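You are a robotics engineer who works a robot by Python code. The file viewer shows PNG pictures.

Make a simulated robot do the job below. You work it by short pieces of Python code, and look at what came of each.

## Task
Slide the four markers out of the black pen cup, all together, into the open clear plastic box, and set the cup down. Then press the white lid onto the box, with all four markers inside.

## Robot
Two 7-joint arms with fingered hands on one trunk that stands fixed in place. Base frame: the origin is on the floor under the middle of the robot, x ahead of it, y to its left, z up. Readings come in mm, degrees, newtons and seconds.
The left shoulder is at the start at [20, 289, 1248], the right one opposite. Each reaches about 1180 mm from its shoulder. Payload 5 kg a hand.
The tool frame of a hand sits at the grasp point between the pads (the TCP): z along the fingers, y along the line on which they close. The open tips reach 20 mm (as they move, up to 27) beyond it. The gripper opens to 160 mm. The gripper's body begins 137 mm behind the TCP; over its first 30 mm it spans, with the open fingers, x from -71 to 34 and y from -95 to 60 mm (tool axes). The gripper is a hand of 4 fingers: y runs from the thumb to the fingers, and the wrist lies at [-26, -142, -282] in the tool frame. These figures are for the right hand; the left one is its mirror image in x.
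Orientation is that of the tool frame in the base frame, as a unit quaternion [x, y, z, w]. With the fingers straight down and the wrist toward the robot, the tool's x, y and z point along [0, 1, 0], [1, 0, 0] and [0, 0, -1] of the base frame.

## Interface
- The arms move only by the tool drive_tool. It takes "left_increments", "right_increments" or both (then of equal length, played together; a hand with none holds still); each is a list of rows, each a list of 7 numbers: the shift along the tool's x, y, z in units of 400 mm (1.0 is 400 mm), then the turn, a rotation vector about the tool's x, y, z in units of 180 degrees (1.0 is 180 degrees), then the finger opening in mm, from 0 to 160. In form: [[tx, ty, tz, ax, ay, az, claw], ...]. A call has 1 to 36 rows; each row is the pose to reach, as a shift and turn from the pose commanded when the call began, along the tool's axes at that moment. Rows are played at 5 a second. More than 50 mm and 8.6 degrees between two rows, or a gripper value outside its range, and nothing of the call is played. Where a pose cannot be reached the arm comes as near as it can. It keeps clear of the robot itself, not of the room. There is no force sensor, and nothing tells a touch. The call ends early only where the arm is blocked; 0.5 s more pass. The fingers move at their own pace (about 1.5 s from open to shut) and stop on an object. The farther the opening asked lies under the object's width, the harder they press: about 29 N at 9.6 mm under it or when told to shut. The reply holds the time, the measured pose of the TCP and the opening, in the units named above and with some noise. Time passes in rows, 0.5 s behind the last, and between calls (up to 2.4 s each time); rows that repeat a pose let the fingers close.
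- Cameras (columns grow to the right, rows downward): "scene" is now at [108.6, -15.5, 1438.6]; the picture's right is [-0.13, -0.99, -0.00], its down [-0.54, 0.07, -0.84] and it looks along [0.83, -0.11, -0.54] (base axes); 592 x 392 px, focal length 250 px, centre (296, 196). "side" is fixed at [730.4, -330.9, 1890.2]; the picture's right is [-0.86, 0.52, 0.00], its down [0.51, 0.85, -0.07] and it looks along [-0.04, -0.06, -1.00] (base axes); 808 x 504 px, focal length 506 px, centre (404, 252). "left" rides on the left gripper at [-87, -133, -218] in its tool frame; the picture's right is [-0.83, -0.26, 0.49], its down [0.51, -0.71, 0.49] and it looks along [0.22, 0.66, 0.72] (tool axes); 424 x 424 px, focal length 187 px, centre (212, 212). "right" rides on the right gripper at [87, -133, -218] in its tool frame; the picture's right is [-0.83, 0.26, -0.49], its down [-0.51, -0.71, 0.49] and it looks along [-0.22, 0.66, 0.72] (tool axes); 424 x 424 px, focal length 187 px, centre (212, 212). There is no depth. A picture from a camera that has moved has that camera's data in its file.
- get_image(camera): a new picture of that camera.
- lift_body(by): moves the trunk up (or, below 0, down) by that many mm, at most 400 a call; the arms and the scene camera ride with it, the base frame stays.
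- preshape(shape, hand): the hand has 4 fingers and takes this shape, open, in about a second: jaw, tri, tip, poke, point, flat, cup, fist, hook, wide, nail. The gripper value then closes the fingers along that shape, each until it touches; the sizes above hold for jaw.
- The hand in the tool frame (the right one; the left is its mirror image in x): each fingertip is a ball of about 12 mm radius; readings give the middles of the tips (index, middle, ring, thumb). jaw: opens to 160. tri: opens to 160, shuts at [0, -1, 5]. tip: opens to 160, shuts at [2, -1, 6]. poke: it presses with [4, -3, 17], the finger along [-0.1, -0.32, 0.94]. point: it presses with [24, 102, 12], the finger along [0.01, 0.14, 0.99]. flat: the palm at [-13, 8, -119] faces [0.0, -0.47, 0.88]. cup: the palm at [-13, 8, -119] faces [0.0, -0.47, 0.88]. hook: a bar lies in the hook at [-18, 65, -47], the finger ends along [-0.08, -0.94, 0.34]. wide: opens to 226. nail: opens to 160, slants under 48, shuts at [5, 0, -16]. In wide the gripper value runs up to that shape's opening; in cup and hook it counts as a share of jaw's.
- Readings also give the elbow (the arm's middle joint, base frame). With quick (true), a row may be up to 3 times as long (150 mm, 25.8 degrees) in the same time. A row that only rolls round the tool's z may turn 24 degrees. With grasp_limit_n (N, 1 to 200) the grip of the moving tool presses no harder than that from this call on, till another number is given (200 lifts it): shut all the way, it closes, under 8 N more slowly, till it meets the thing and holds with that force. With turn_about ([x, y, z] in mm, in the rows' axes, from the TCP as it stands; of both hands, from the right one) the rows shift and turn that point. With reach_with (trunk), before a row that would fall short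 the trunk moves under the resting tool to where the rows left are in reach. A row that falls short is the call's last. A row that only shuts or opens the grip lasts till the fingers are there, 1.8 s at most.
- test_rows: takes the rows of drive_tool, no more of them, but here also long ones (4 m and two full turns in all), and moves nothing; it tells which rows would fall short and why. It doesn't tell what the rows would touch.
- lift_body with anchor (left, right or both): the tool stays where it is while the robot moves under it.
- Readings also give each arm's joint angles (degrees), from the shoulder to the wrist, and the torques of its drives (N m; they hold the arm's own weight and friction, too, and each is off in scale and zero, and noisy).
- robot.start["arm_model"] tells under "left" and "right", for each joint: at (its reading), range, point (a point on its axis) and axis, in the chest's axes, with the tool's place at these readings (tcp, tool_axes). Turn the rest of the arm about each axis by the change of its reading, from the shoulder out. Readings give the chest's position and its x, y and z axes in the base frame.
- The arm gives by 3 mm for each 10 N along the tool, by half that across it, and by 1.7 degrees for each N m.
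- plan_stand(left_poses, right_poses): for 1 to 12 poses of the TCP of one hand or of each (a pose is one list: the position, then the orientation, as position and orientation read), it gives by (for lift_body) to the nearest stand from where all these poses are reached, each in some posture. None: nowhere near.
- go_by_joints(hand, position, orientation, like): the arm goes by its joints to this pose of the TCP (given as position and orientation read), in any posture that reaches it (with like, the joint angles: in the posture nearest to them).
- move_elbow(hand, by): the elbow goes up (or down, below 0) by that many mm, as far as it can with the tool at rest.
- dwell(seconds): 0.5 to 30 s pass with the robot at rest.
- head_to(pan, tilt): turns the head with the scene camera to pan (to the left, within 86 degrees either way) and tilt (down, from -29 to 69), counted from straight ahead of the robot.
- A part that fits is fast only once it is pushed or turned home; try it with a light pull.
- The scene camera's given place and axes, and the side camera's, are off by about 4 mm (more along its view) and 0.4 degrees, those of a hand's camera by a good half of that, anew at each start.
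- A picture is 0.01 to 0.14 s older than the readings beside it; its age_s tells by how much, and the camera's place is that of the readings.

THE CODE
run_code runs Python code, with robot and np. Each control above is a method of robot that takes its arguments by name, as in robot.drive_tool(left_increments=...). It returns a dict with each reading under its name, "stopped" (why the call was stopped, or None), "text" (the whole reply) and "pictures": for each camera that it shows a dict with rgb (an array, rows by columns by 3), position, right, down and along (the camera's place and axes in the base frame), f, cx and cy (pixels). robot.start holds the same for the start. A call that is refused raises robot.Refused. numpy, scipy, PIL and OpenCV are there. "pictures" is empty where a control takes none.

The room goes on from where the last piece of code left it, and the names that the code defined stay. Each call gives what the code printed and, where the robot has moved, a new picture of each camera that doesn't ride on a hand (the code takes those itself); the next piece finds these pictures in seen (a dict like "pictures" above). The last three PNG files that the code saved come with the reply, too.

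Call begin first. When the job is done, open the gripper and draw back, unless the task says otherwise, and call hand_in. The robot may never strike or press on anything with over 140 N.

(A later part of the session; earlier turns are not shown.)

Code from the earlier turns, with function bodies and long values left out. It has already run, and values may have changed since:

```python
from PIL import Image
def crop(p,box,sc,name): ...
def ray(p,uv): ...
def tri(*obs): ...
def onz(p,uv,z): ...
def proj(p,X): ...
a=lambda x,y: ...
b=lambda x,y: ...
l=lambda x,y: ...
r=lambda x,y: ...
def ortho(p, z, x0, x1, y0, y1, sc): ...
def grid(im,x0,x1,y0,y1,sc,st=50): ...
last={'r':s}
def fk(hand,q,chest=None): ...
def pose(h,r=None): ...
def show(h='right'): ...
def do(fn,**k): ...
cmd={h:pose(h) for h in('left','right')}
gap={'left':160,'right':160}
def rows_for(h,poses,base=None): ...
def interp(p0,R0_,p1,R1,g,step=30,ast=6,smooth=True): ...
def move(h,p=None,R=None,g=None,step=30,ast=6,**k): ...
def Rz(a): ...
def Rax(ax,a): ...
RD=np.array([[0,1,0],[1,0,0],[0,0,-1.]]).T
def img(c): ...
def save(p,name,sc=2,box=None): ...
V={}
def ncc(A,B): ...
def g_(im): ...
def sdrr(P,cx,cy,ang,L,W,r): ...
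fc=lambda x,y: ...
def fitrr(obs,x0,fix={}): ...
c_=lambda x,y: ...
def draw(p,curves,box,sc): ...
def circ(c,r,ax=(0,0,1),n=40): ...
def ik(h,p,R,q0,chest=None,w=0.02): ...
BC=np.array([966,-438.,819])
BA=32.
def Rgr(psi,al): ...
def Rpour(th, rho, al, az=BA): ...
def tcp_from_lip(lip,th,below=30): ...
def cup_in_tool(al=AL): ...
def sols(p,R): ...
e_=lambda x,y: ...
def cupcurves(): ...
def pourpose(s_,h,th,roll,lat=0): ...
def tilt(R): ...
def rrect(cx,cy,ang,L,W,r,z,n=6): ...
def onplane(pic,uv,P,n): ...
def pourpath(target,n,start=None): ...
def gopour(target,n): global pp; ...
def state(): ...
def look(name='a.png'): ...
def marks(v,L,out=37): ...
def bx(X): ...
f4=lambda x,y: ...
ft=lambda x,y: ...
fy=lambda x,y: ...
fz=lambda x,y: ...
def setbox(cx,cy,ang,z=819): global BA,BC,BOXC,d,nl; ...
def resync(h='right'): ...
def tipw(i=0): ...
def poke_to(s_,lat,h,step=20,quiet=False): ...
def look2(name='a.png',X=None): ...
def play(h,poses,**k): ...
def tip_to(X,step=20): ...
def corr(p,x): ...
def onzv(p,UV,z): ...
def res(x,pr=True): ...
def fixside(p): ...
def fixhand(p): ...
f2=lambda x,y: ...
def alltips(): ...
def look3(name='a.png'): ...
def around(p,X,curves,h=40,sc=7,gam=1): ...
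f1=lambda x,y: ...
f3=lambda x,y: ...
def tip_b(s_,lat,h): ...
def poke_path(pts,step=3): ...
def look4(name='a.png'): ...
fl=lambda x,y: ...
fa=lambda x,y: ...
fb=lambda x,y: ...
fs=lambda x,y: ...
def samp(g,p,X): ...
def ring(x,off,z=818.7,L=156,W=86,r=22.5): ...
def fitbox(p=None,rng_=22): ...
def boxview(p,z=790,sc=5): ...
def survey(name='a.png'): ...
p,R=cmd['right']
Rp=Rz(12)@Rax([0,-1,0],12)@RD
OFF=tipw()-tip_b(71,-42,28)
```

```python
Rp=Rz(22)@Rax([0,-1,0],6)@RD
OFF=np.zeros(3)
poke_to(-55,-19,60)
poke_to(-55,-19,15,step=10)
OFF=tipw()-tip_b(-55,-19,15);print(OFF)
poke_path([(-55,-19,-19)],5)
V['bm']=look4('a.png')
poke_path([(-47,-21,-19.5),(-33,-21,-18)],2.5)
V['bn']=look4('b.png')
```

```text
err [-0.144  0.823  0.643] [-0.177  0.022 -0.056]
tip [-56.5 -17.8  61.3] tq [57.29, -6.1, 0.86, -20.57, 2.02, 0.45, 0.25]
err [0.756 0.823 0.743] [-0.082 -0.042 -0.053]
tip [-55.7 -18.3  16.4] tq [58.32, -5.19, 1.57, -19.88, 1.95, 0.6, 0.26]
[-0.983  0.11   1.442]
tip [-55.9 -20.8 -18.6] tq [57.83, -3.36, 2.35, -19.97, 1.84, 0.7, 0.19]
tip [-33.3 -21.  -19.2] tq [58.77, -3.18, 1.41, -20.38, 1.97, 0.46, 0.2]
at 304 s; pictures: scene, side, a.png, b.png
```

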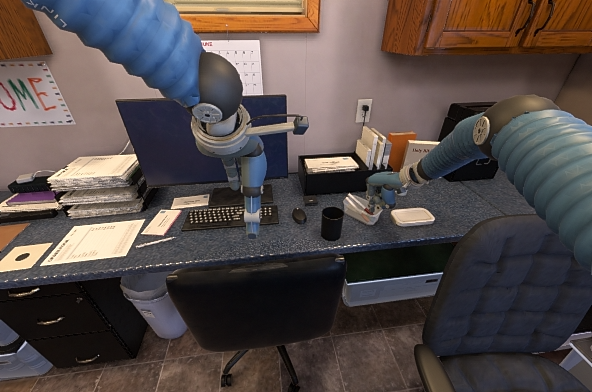

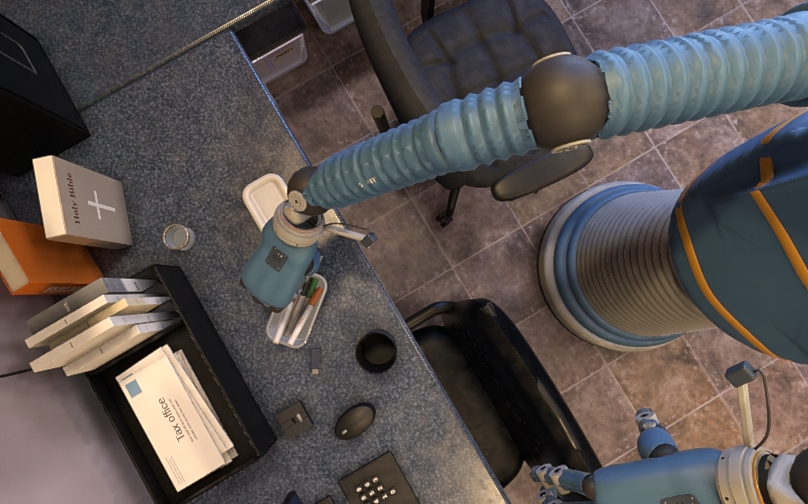

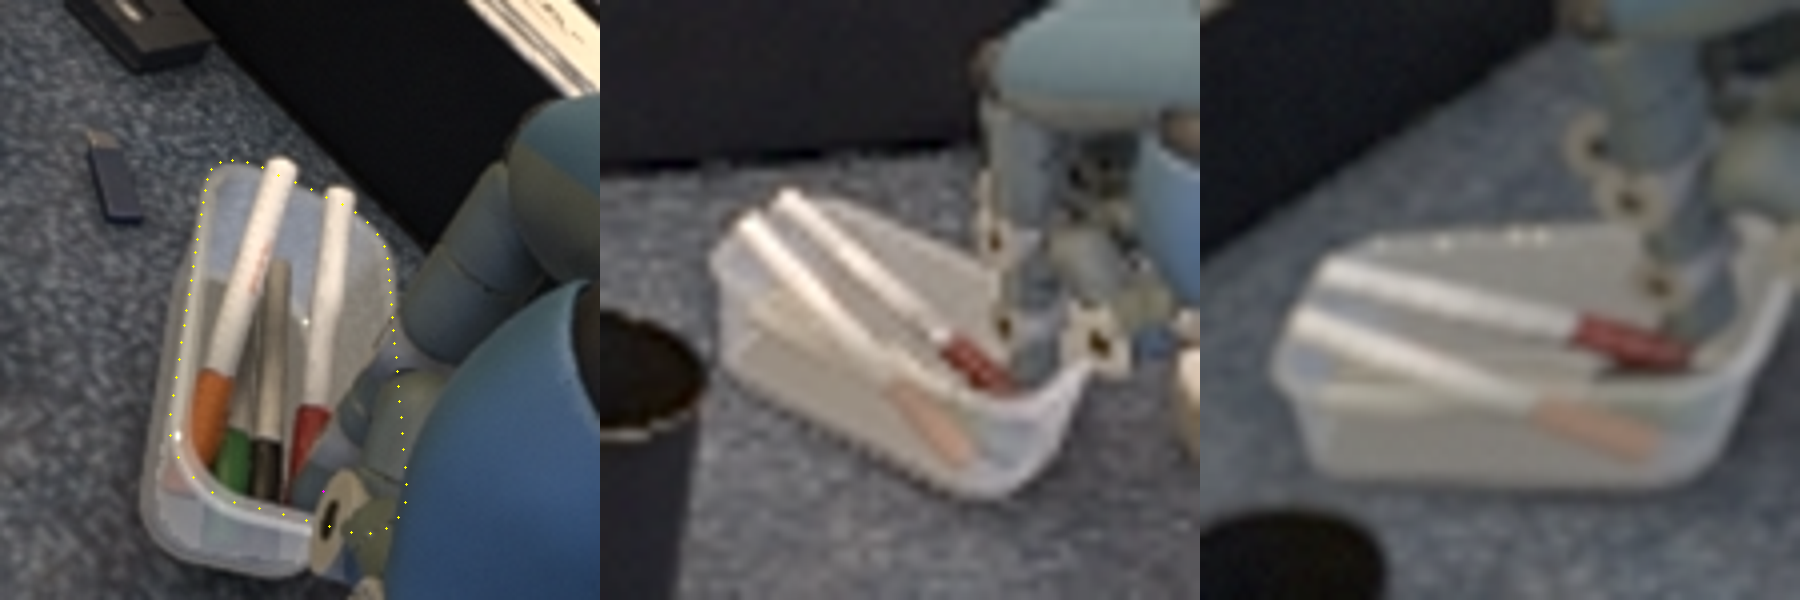

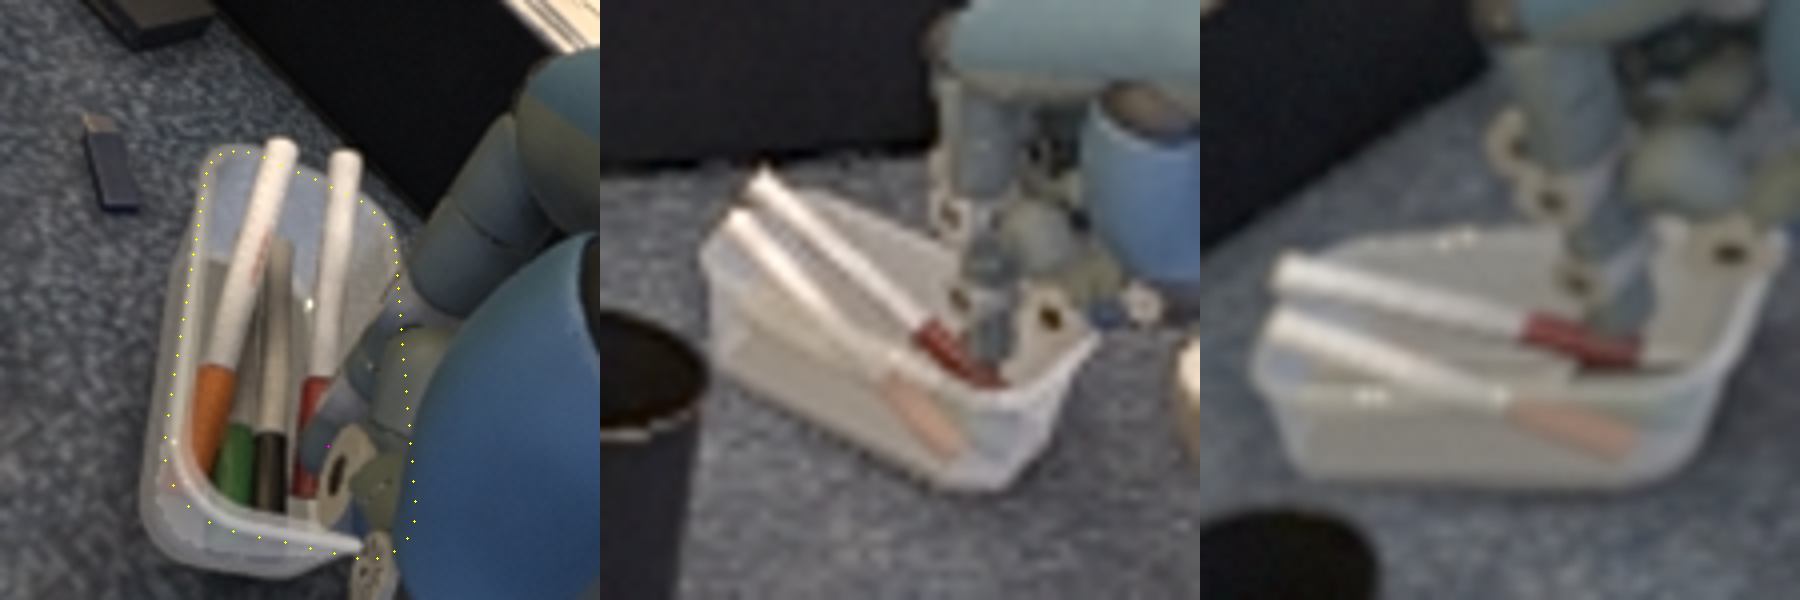

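```python
poke_path([(-14,-20,-15.5)],2.5)
V['bo']=look4('b.png')
poke_path([(-16,-20,0),(-16,-20,60)],6)
V['bp'],Sn=survey()
```

```text
tip [-15.5 -20.6 -18.7] tq [59.68, -3.06, -0.88, -20.56, 2.0, 0.19, 0.29]
tip [-16.4 -20.5  56.5] tq [59.42, -4.02, -1.2, -21.15, 2.1, 0.08, 0.32]
err [ 0.1  0.1 -1.2] [0.137 0.079 0.055]
box [ 940.925 -410.978   39.542] score 63.0 from start 37.6
at 312 s; pictures: scene, side, b.png, a.png
```

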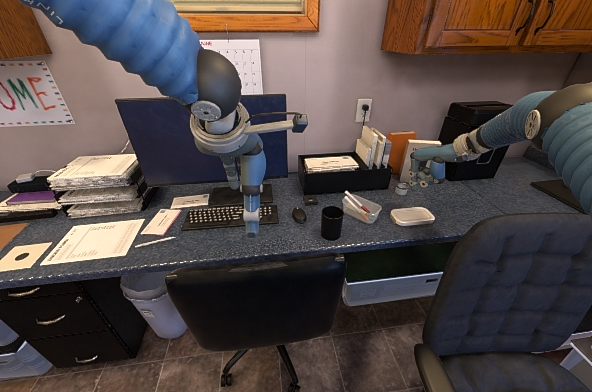

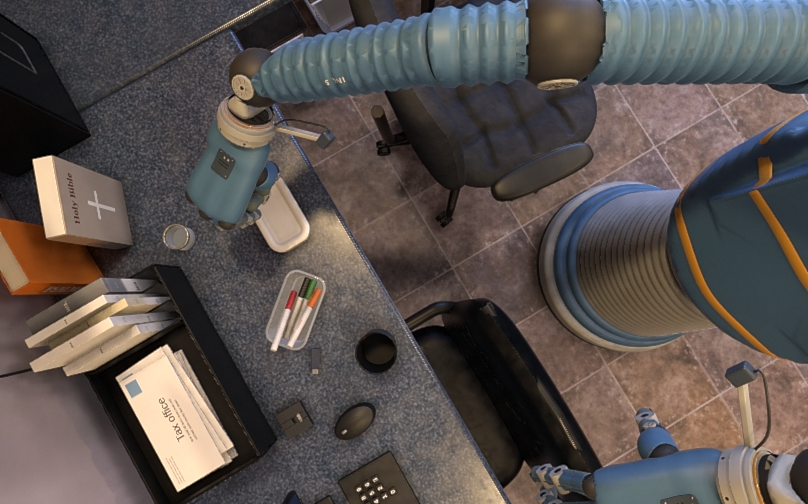

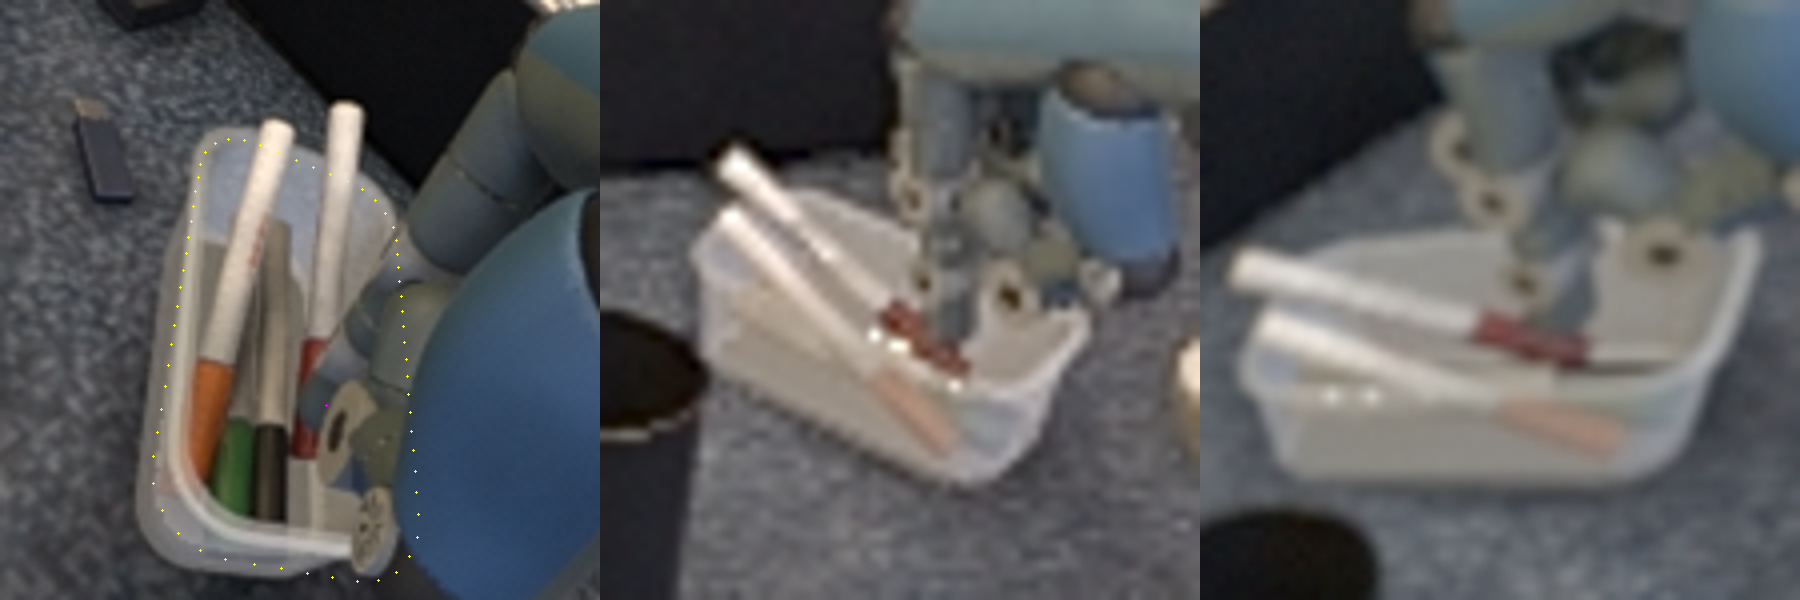

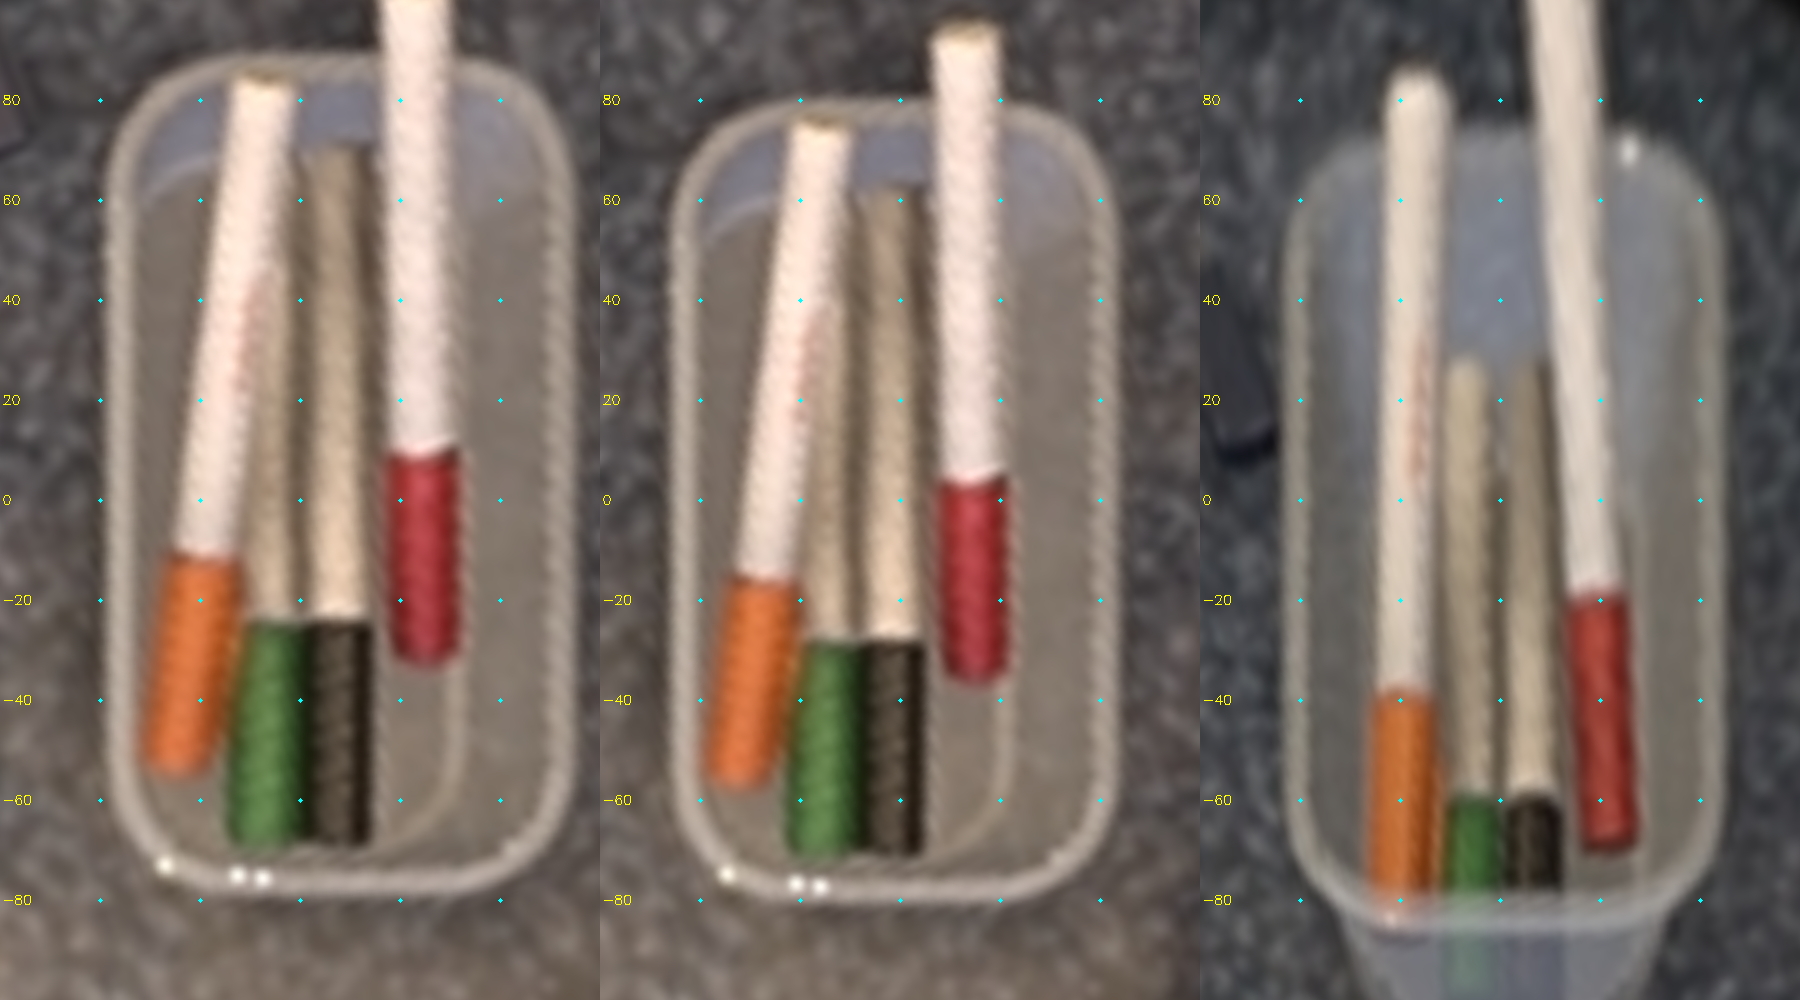

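```python
Rp=Rz(15)@Rax([0,-1,0],12)@RD
OFF=np.zeros(3)
poke_to(100,-45,95)
V['bq']=fixhand(img('right'))
X0=tip_b(89,-9.5,27)
cv=[(np.array([X0]),(255,0,0))]
Image.fromarray(np.hstack([around(V['bq'],X0,cv,20,15),around(V['bp'],X0,cv,20,15),around(Sn,X0,cv,20,15)])).save('a.png')
for p_ in (V['bq'],V['bp'],Sn):print([int(x-20) for x in proj(p_,X0)])
```

```text
err [-0.475  0.182 -1.449] [-0.011  0.366  0.209]
tip [ 98.4 -43.6  93.3] tq [65.91, -1.51, -2.13, -24.17, 1.99, -1.97, 0.49]
[147, 257]
[124, 131]
[253, 330]
at 316 s; pictures: scene, side, a.png
```

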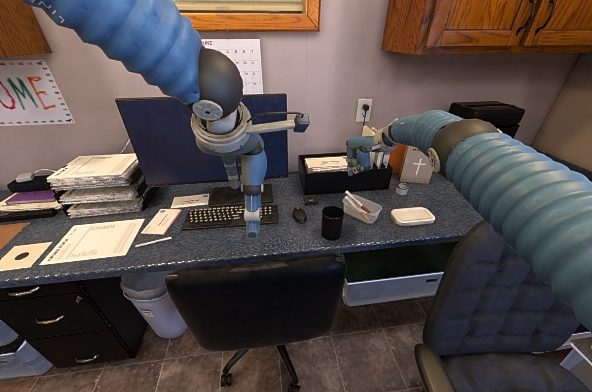

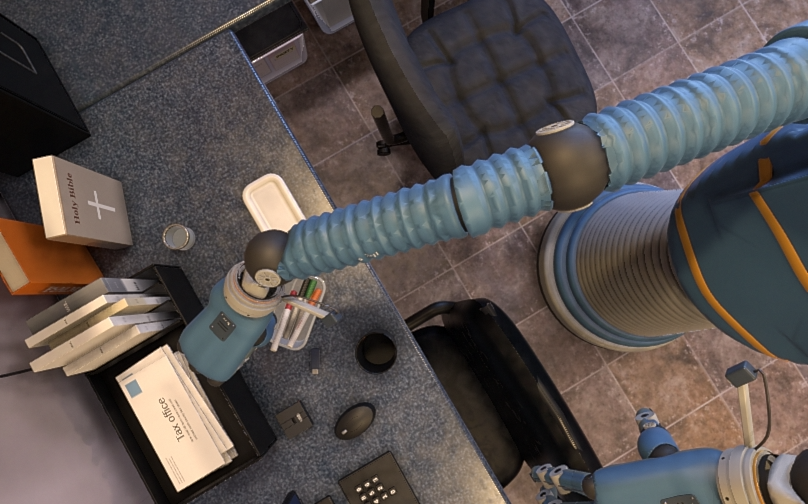

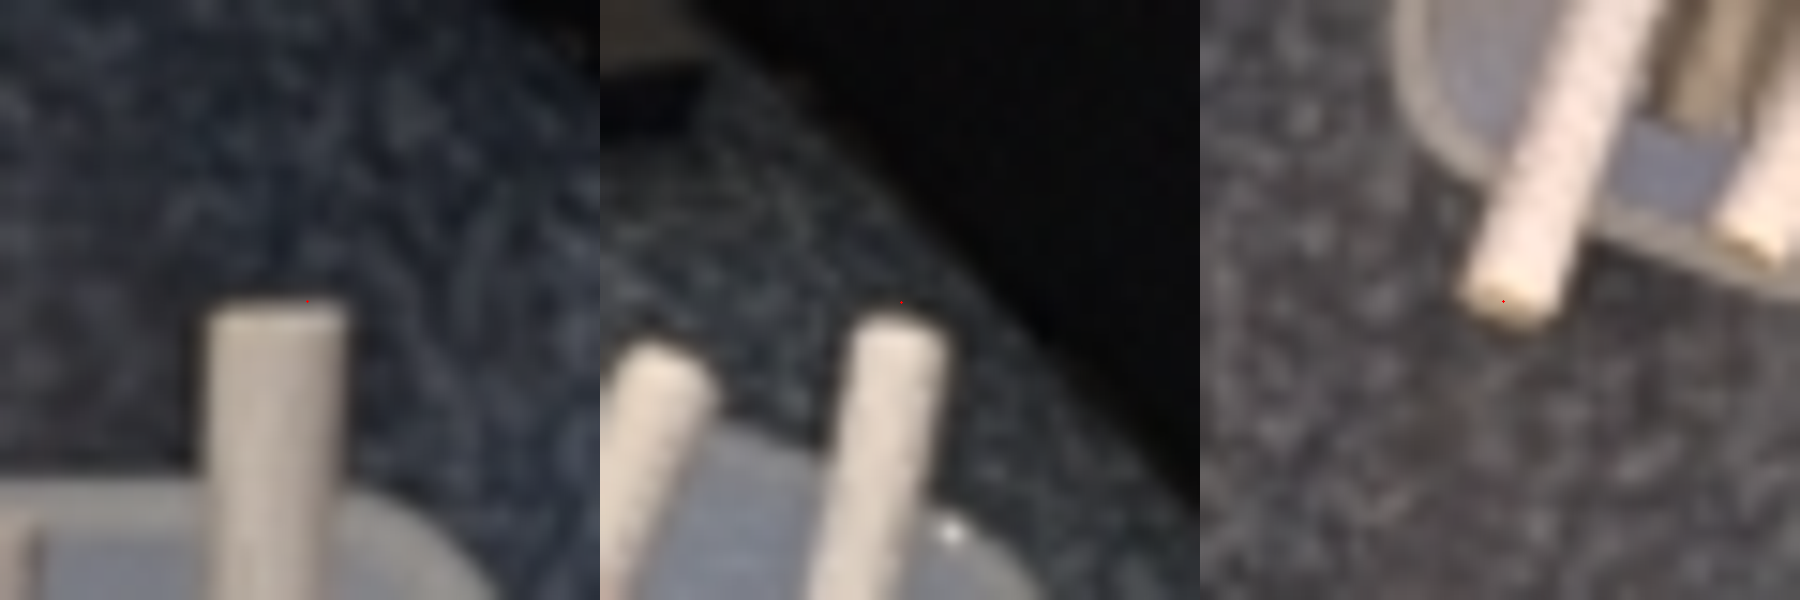

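```python
poke_to(82,-6,55,step=10)
OFF=tipw()-tip_b(82,-6,55);print(OFF)
poke_path([(82,-6,40)],4)
ims=[]
def capview():
    v=fixhand(img('right'));return around(v,tip_b(15,0,-20),[],75,3)
for i in range(4):
    poke_path([(82+.6*(i+1),-6,38-2*i)],1);ims.append(capview())
Image.fromarray(np.hstack(ims)).save('a.png')
```

```text
err [ 0.435 -0.233 -1.249] [ 0.121 -0.023  0.212]
tip [80.9 -5.5 53.5] tq [63.77, -2.74, -0.65, -22.9, 1.52, -0.33, 0.32]
[-1.193 -0.341 -1.472]
tip [81.8 -5.2 40.4] tq [62.97, -1.49, 0.42, -21.91, 1.74, -0.58, 0.23]
tip [83.1 -5.5 37.8] tq [63.75, -1.26, -0.27, -21.85, 1.85, -0.47, 0.31]
tip [83.3 -6.9 36.3] tq [63.28, -2.1, 0.02, -21.89, 1.67, -0.43, 0.18]
tip [81.1 -6.4 32.7] tq [62.59, -1.78, -0.52, -21.63, 1.74, -0.52, 0.25]
tip [82.5 -7.  31.2] tq [63.04, -1.1, -0.34, -21.95, 1.65, -0.48, 0.23]
at 323 s; pictures: scene, side, a.png
```

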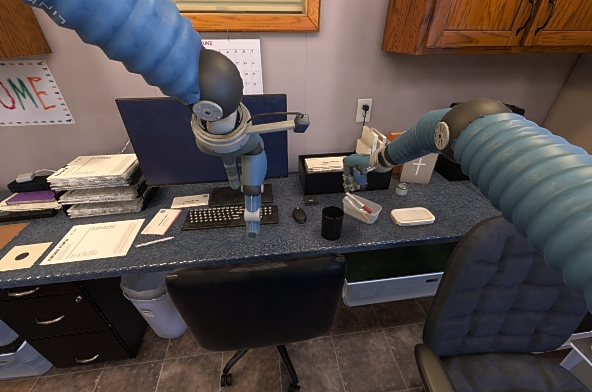

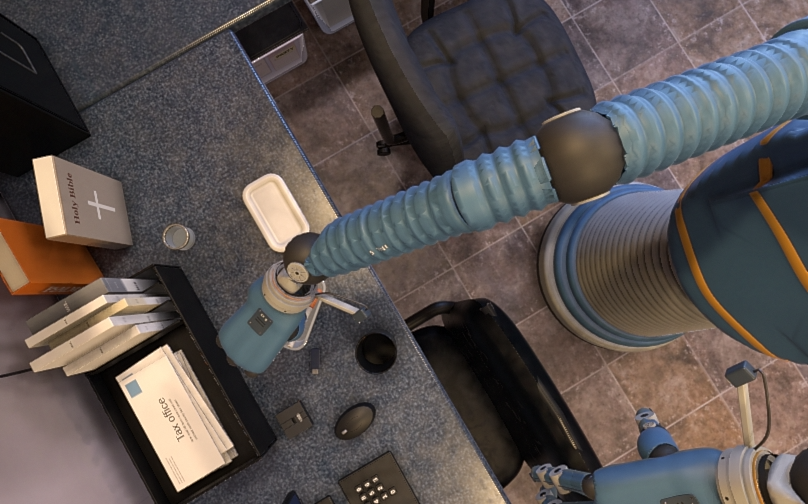

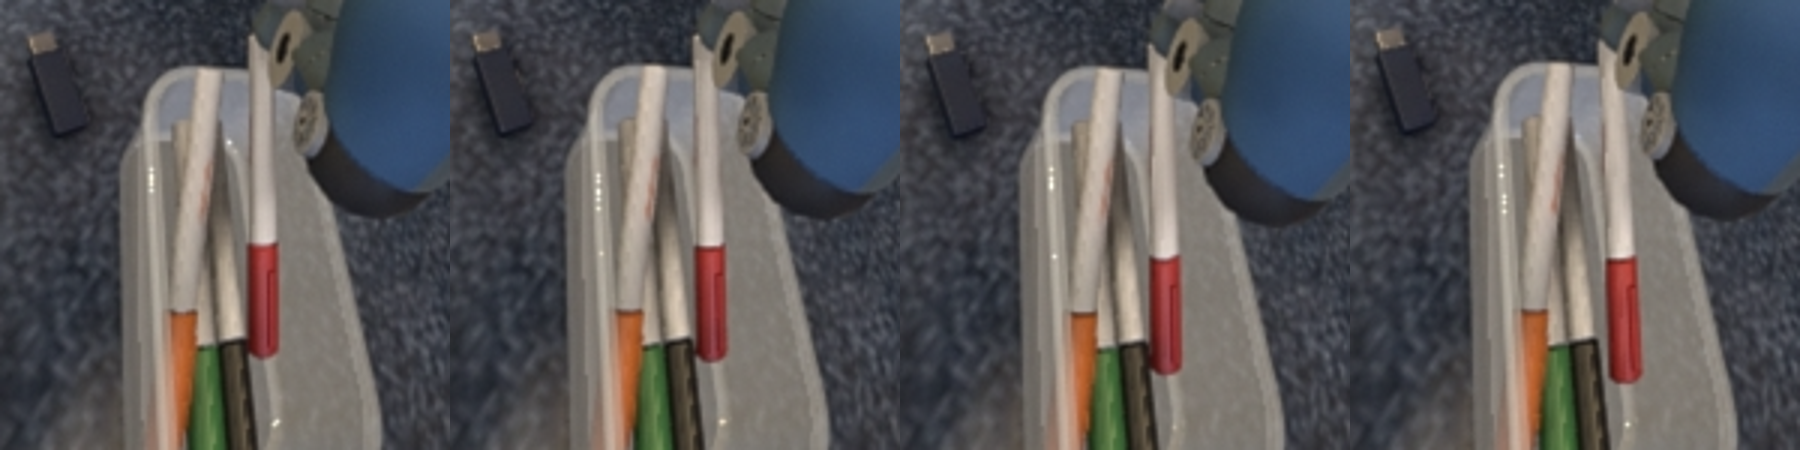

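```python
def redtip(pics):
    out=[]
    for p_ in pics:
        im=p_['rgb'].astype(float);u,v=proj(p_,tip_b(-20,-15,-35));m=(im[...,0]>1.7*im[...,1])&(im[...,0]>1.5*im[...,2])&(im[...,0]>70)&(im[...,1]<1.3*im[...,2])
        Y,X=np.nonzero(m);k=np.hypot(X-u,Y-v)<(50 if p_['f']<200 and np.linalg.norm(p_['position']-BC)<400 else 22);out.append((p_,(X[k].mean()+.5,Y[k].mean()+.5)))
    return out
v=fixhand(img('right'));Ln=img('left');Cn=img('scene')
ob=redtip([v,Ln]);X,e=tri(*ob);print('cap centre',bx(X),e)
V['br']=look4('a.png')
```

```text
cap centre [-20.  -31.7 -43.9] [0.5, 0.5]
at 323 s; pictures: a.png
```

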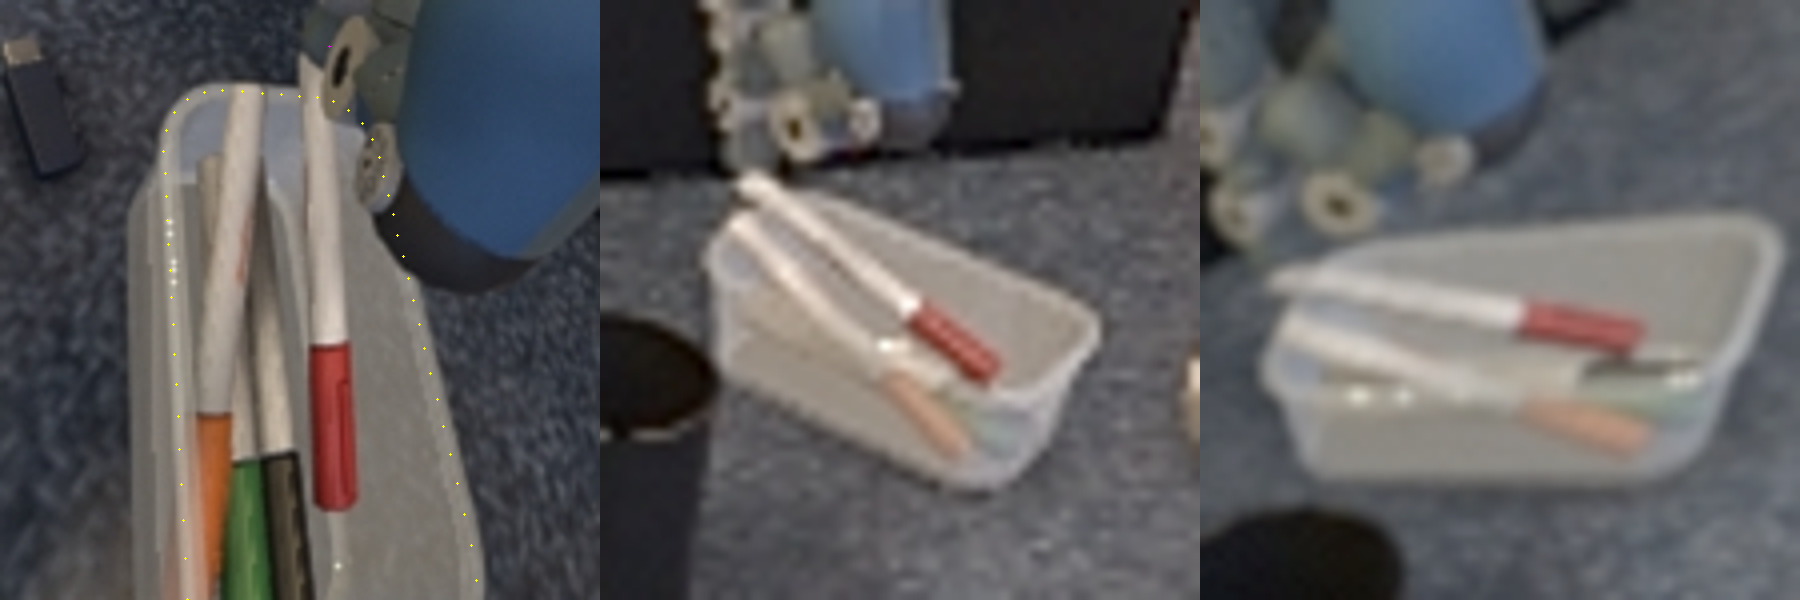

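```python
import inspect
v=look4('a.png')
Sn=fixside(img('side'))
Image.fromarray(np.hstack([boxview(Sn,790),boxview(v,785),boxview(v,825)])).save('b.png')
save(v,'c.png',3)
print(bx(tipw()))
```

```text
[82.5 -7.  31.2]
at 323 s; pictures: a.png, b.png, c.png
```

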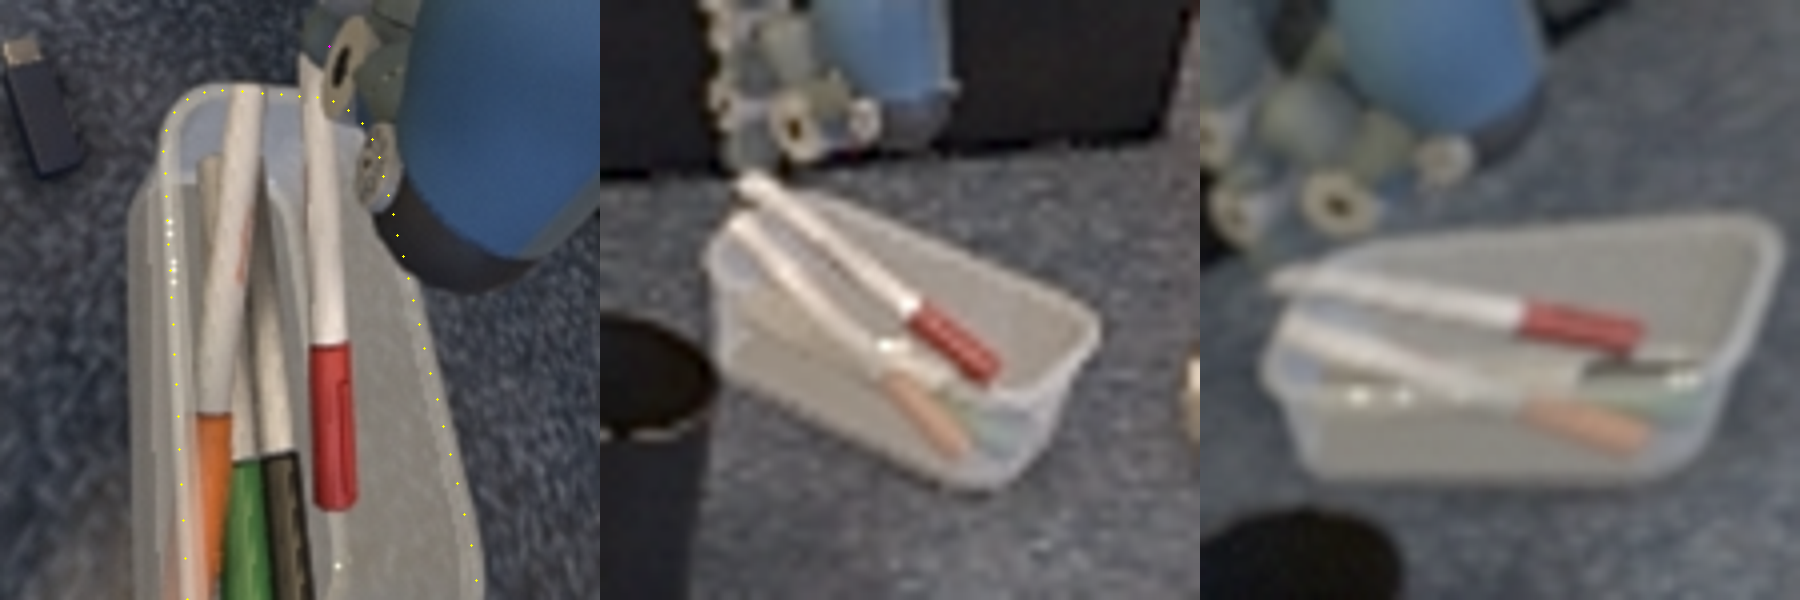

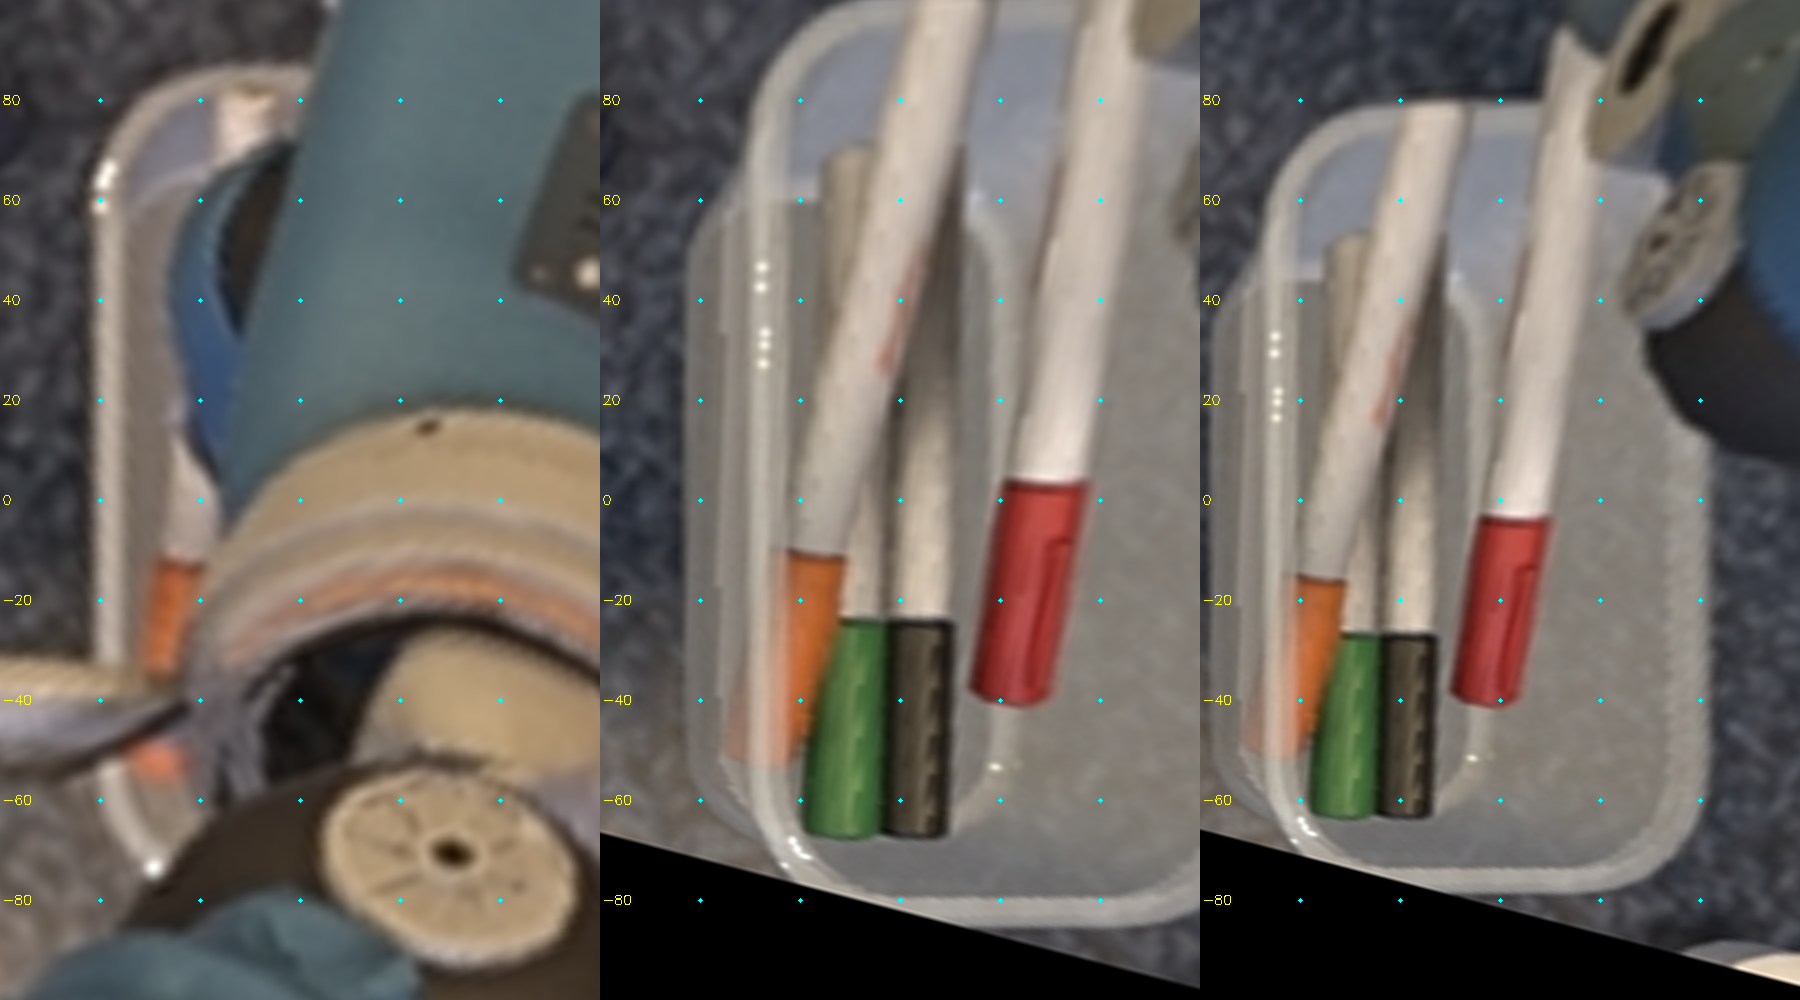

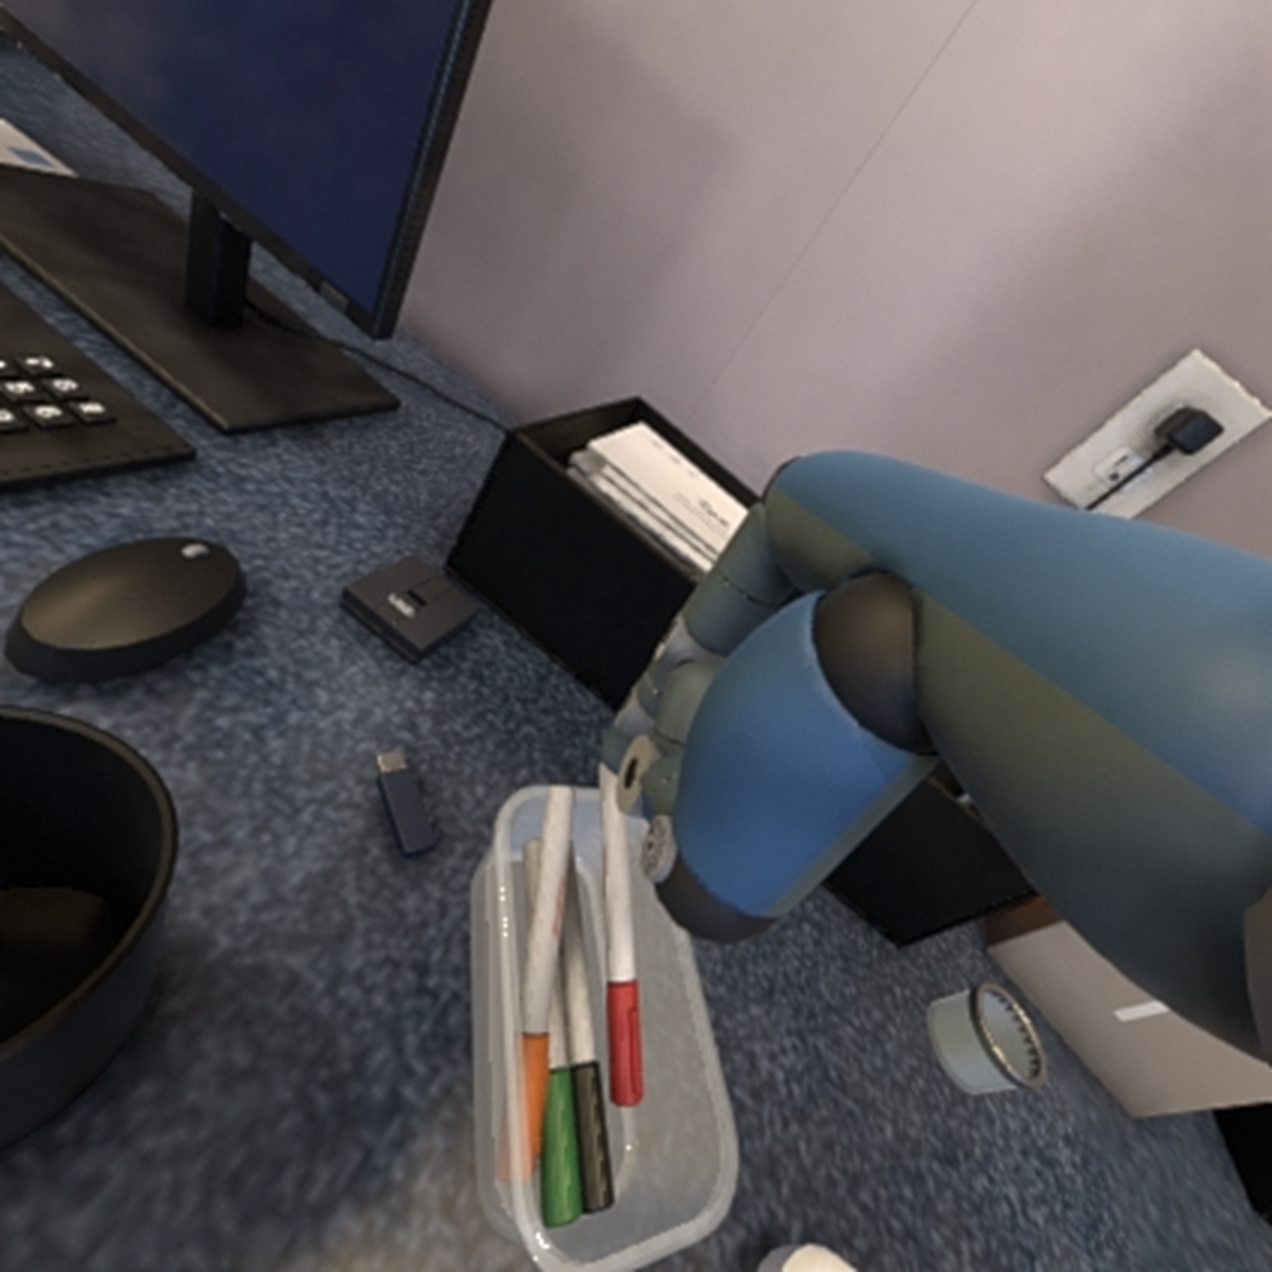

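```python
poke_path([(82,-6,45)],3)
poke_to(70,-6,90)
v,Sn=survey('a.png')
print(BC,BA, np.linalg.norm(BC[:2]-[965.4,-439.5]))
print(bx(v['position']))
```

```text
tip [80.7 -6.6 43.6] tq [63.59, -0.6, 0.02, -21.98, 1.81, -0.51, 0.14]
err [ 0.096 -2.334 -0.32 ] [-0.046 -0.054  0.285]
tip [68.4 -7.4 90.9] tq [61.46, -2.97, -0.86, -21.89, 1.62, -0.34, 0.25]
err [ 1.5  1.4 -0.3] [ 0.274 -0.012  0.319]
box [ 940.981 -410.982   39.516] score 63.3 from start 37.5
[ 940.981 -410.982  819.   ] 39.5158269049578 37.544039237298946
[-279.8   21.5  277.4]
at 329 s; pictures: scene, side, a.png
```

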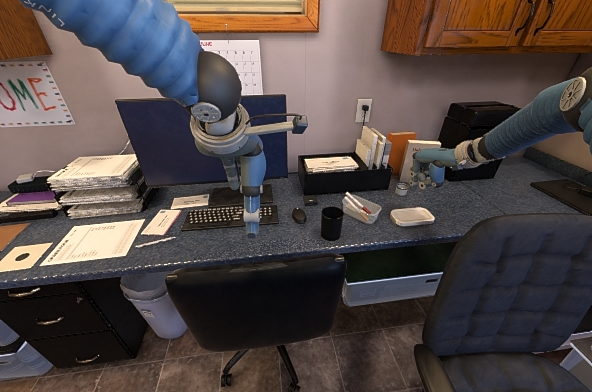

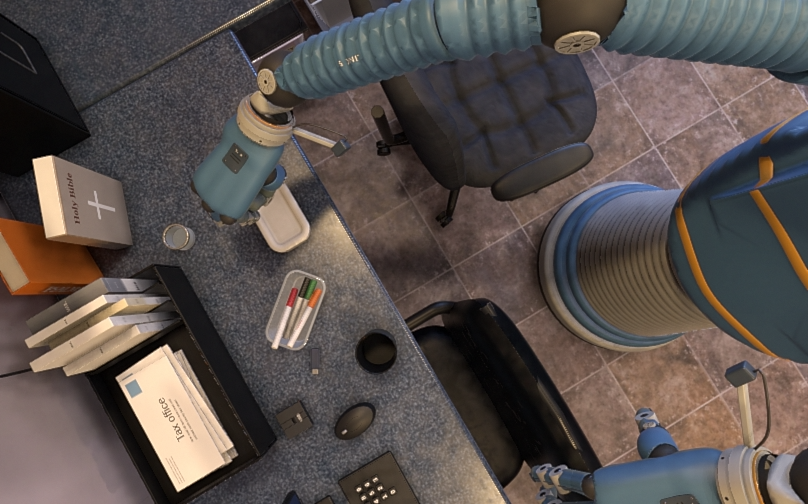

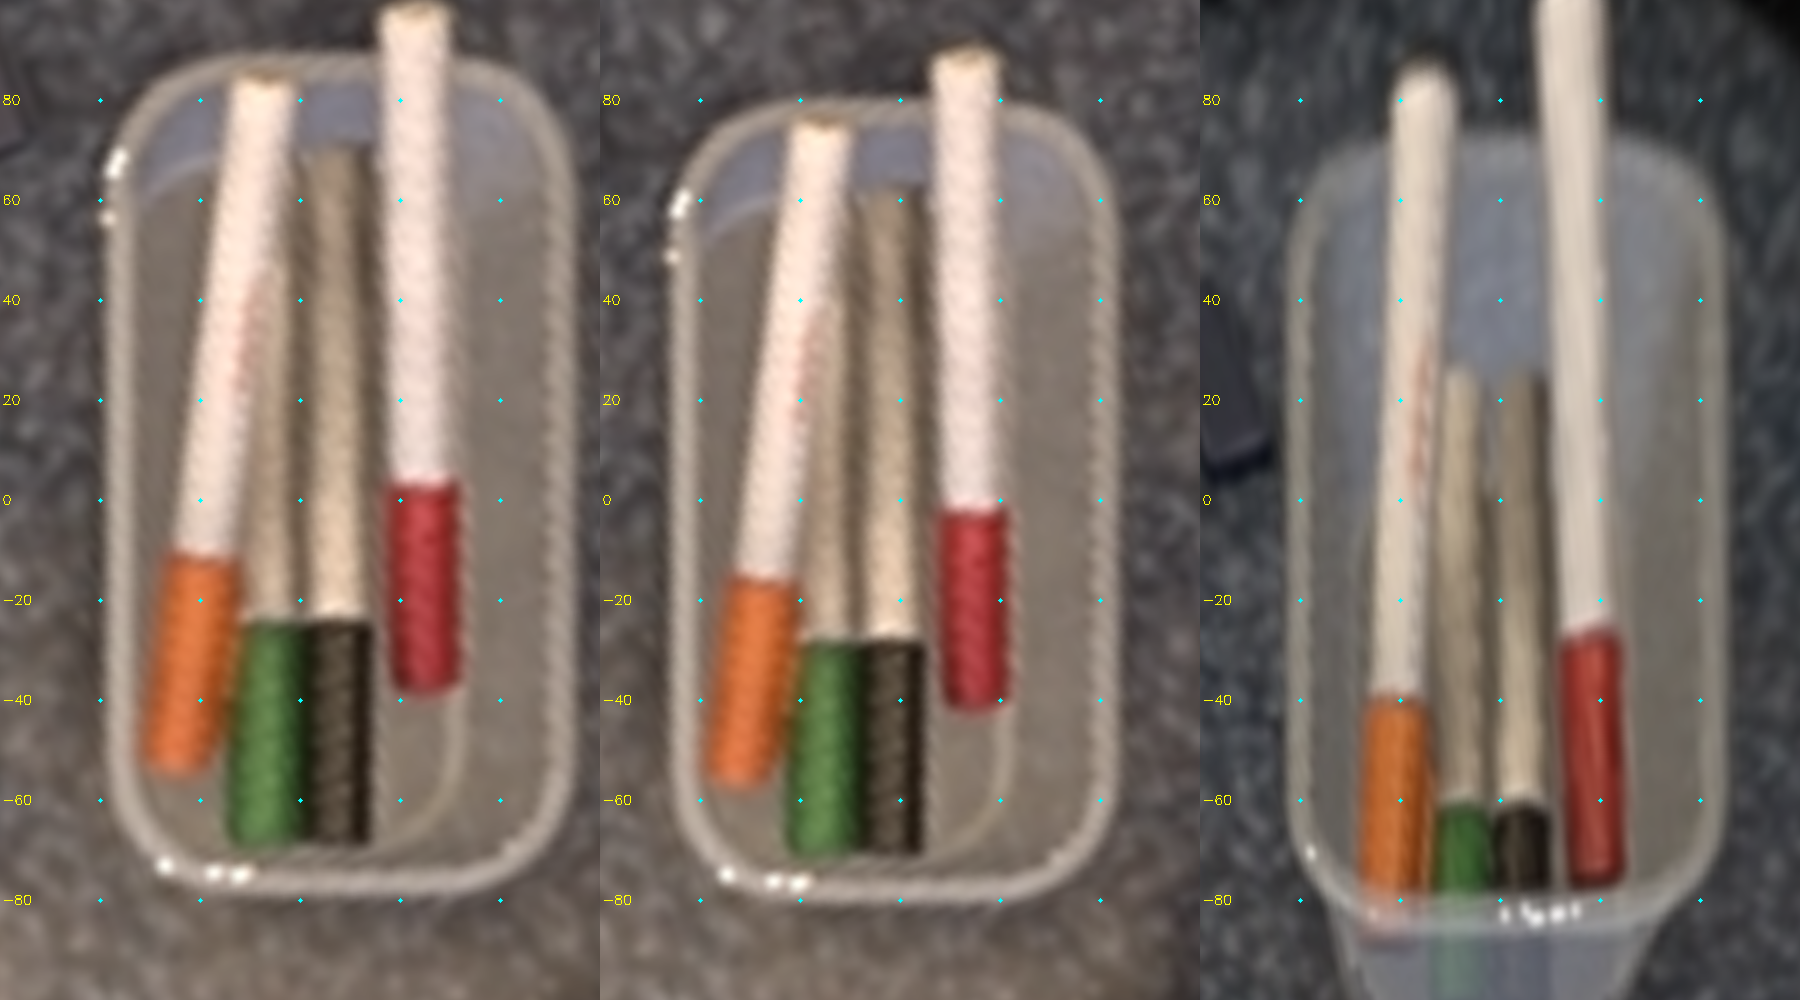

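```python
Rp=Rz(22)@Rax([0,-1,0],6)@RD
poke_to(-42,-20,80)
poke_to(-42,-20,10,step=12)
e=tipw()-tip_b(-42,-20,10);print(e);OFF=OFF+e
poke_path([(-42,-21,-14)],4)
v=look4('a.png');print([bx(t) for t in alltips()])
```

```text
err [-0.164  1.211 -0.428] [ 0.073 -0.016  0.05 ]
tip [-41.7 -18.7  81. ] tq [57.97, -5.89, -0.77, -21.04, 2.05, 0.08, 0.3]
err [ 1.036 -0.389 -1.428] [ 0.073 -0.016  0.05 ]
tip [-41.7 -20.7  10. ] tq [59.57, -3.47, 1.1, -20.44, 2.06, 0.2, 0.24]
[ 0.628 -0.363 -0.018]
tip [-42.4 -19.5 -14.1] tq [59.68, -3.83, 0.43, -20.63, 2.09, 0.33, 0.23]
[array([-42.4, -19.5, -14.1]), array([-63. , -35. ,  64.1]), array([-77.7, -61.7,  76.3]), array([-54. , -10.8,  54.7])]
at 336 s; pictures: scene, side, a.png
```

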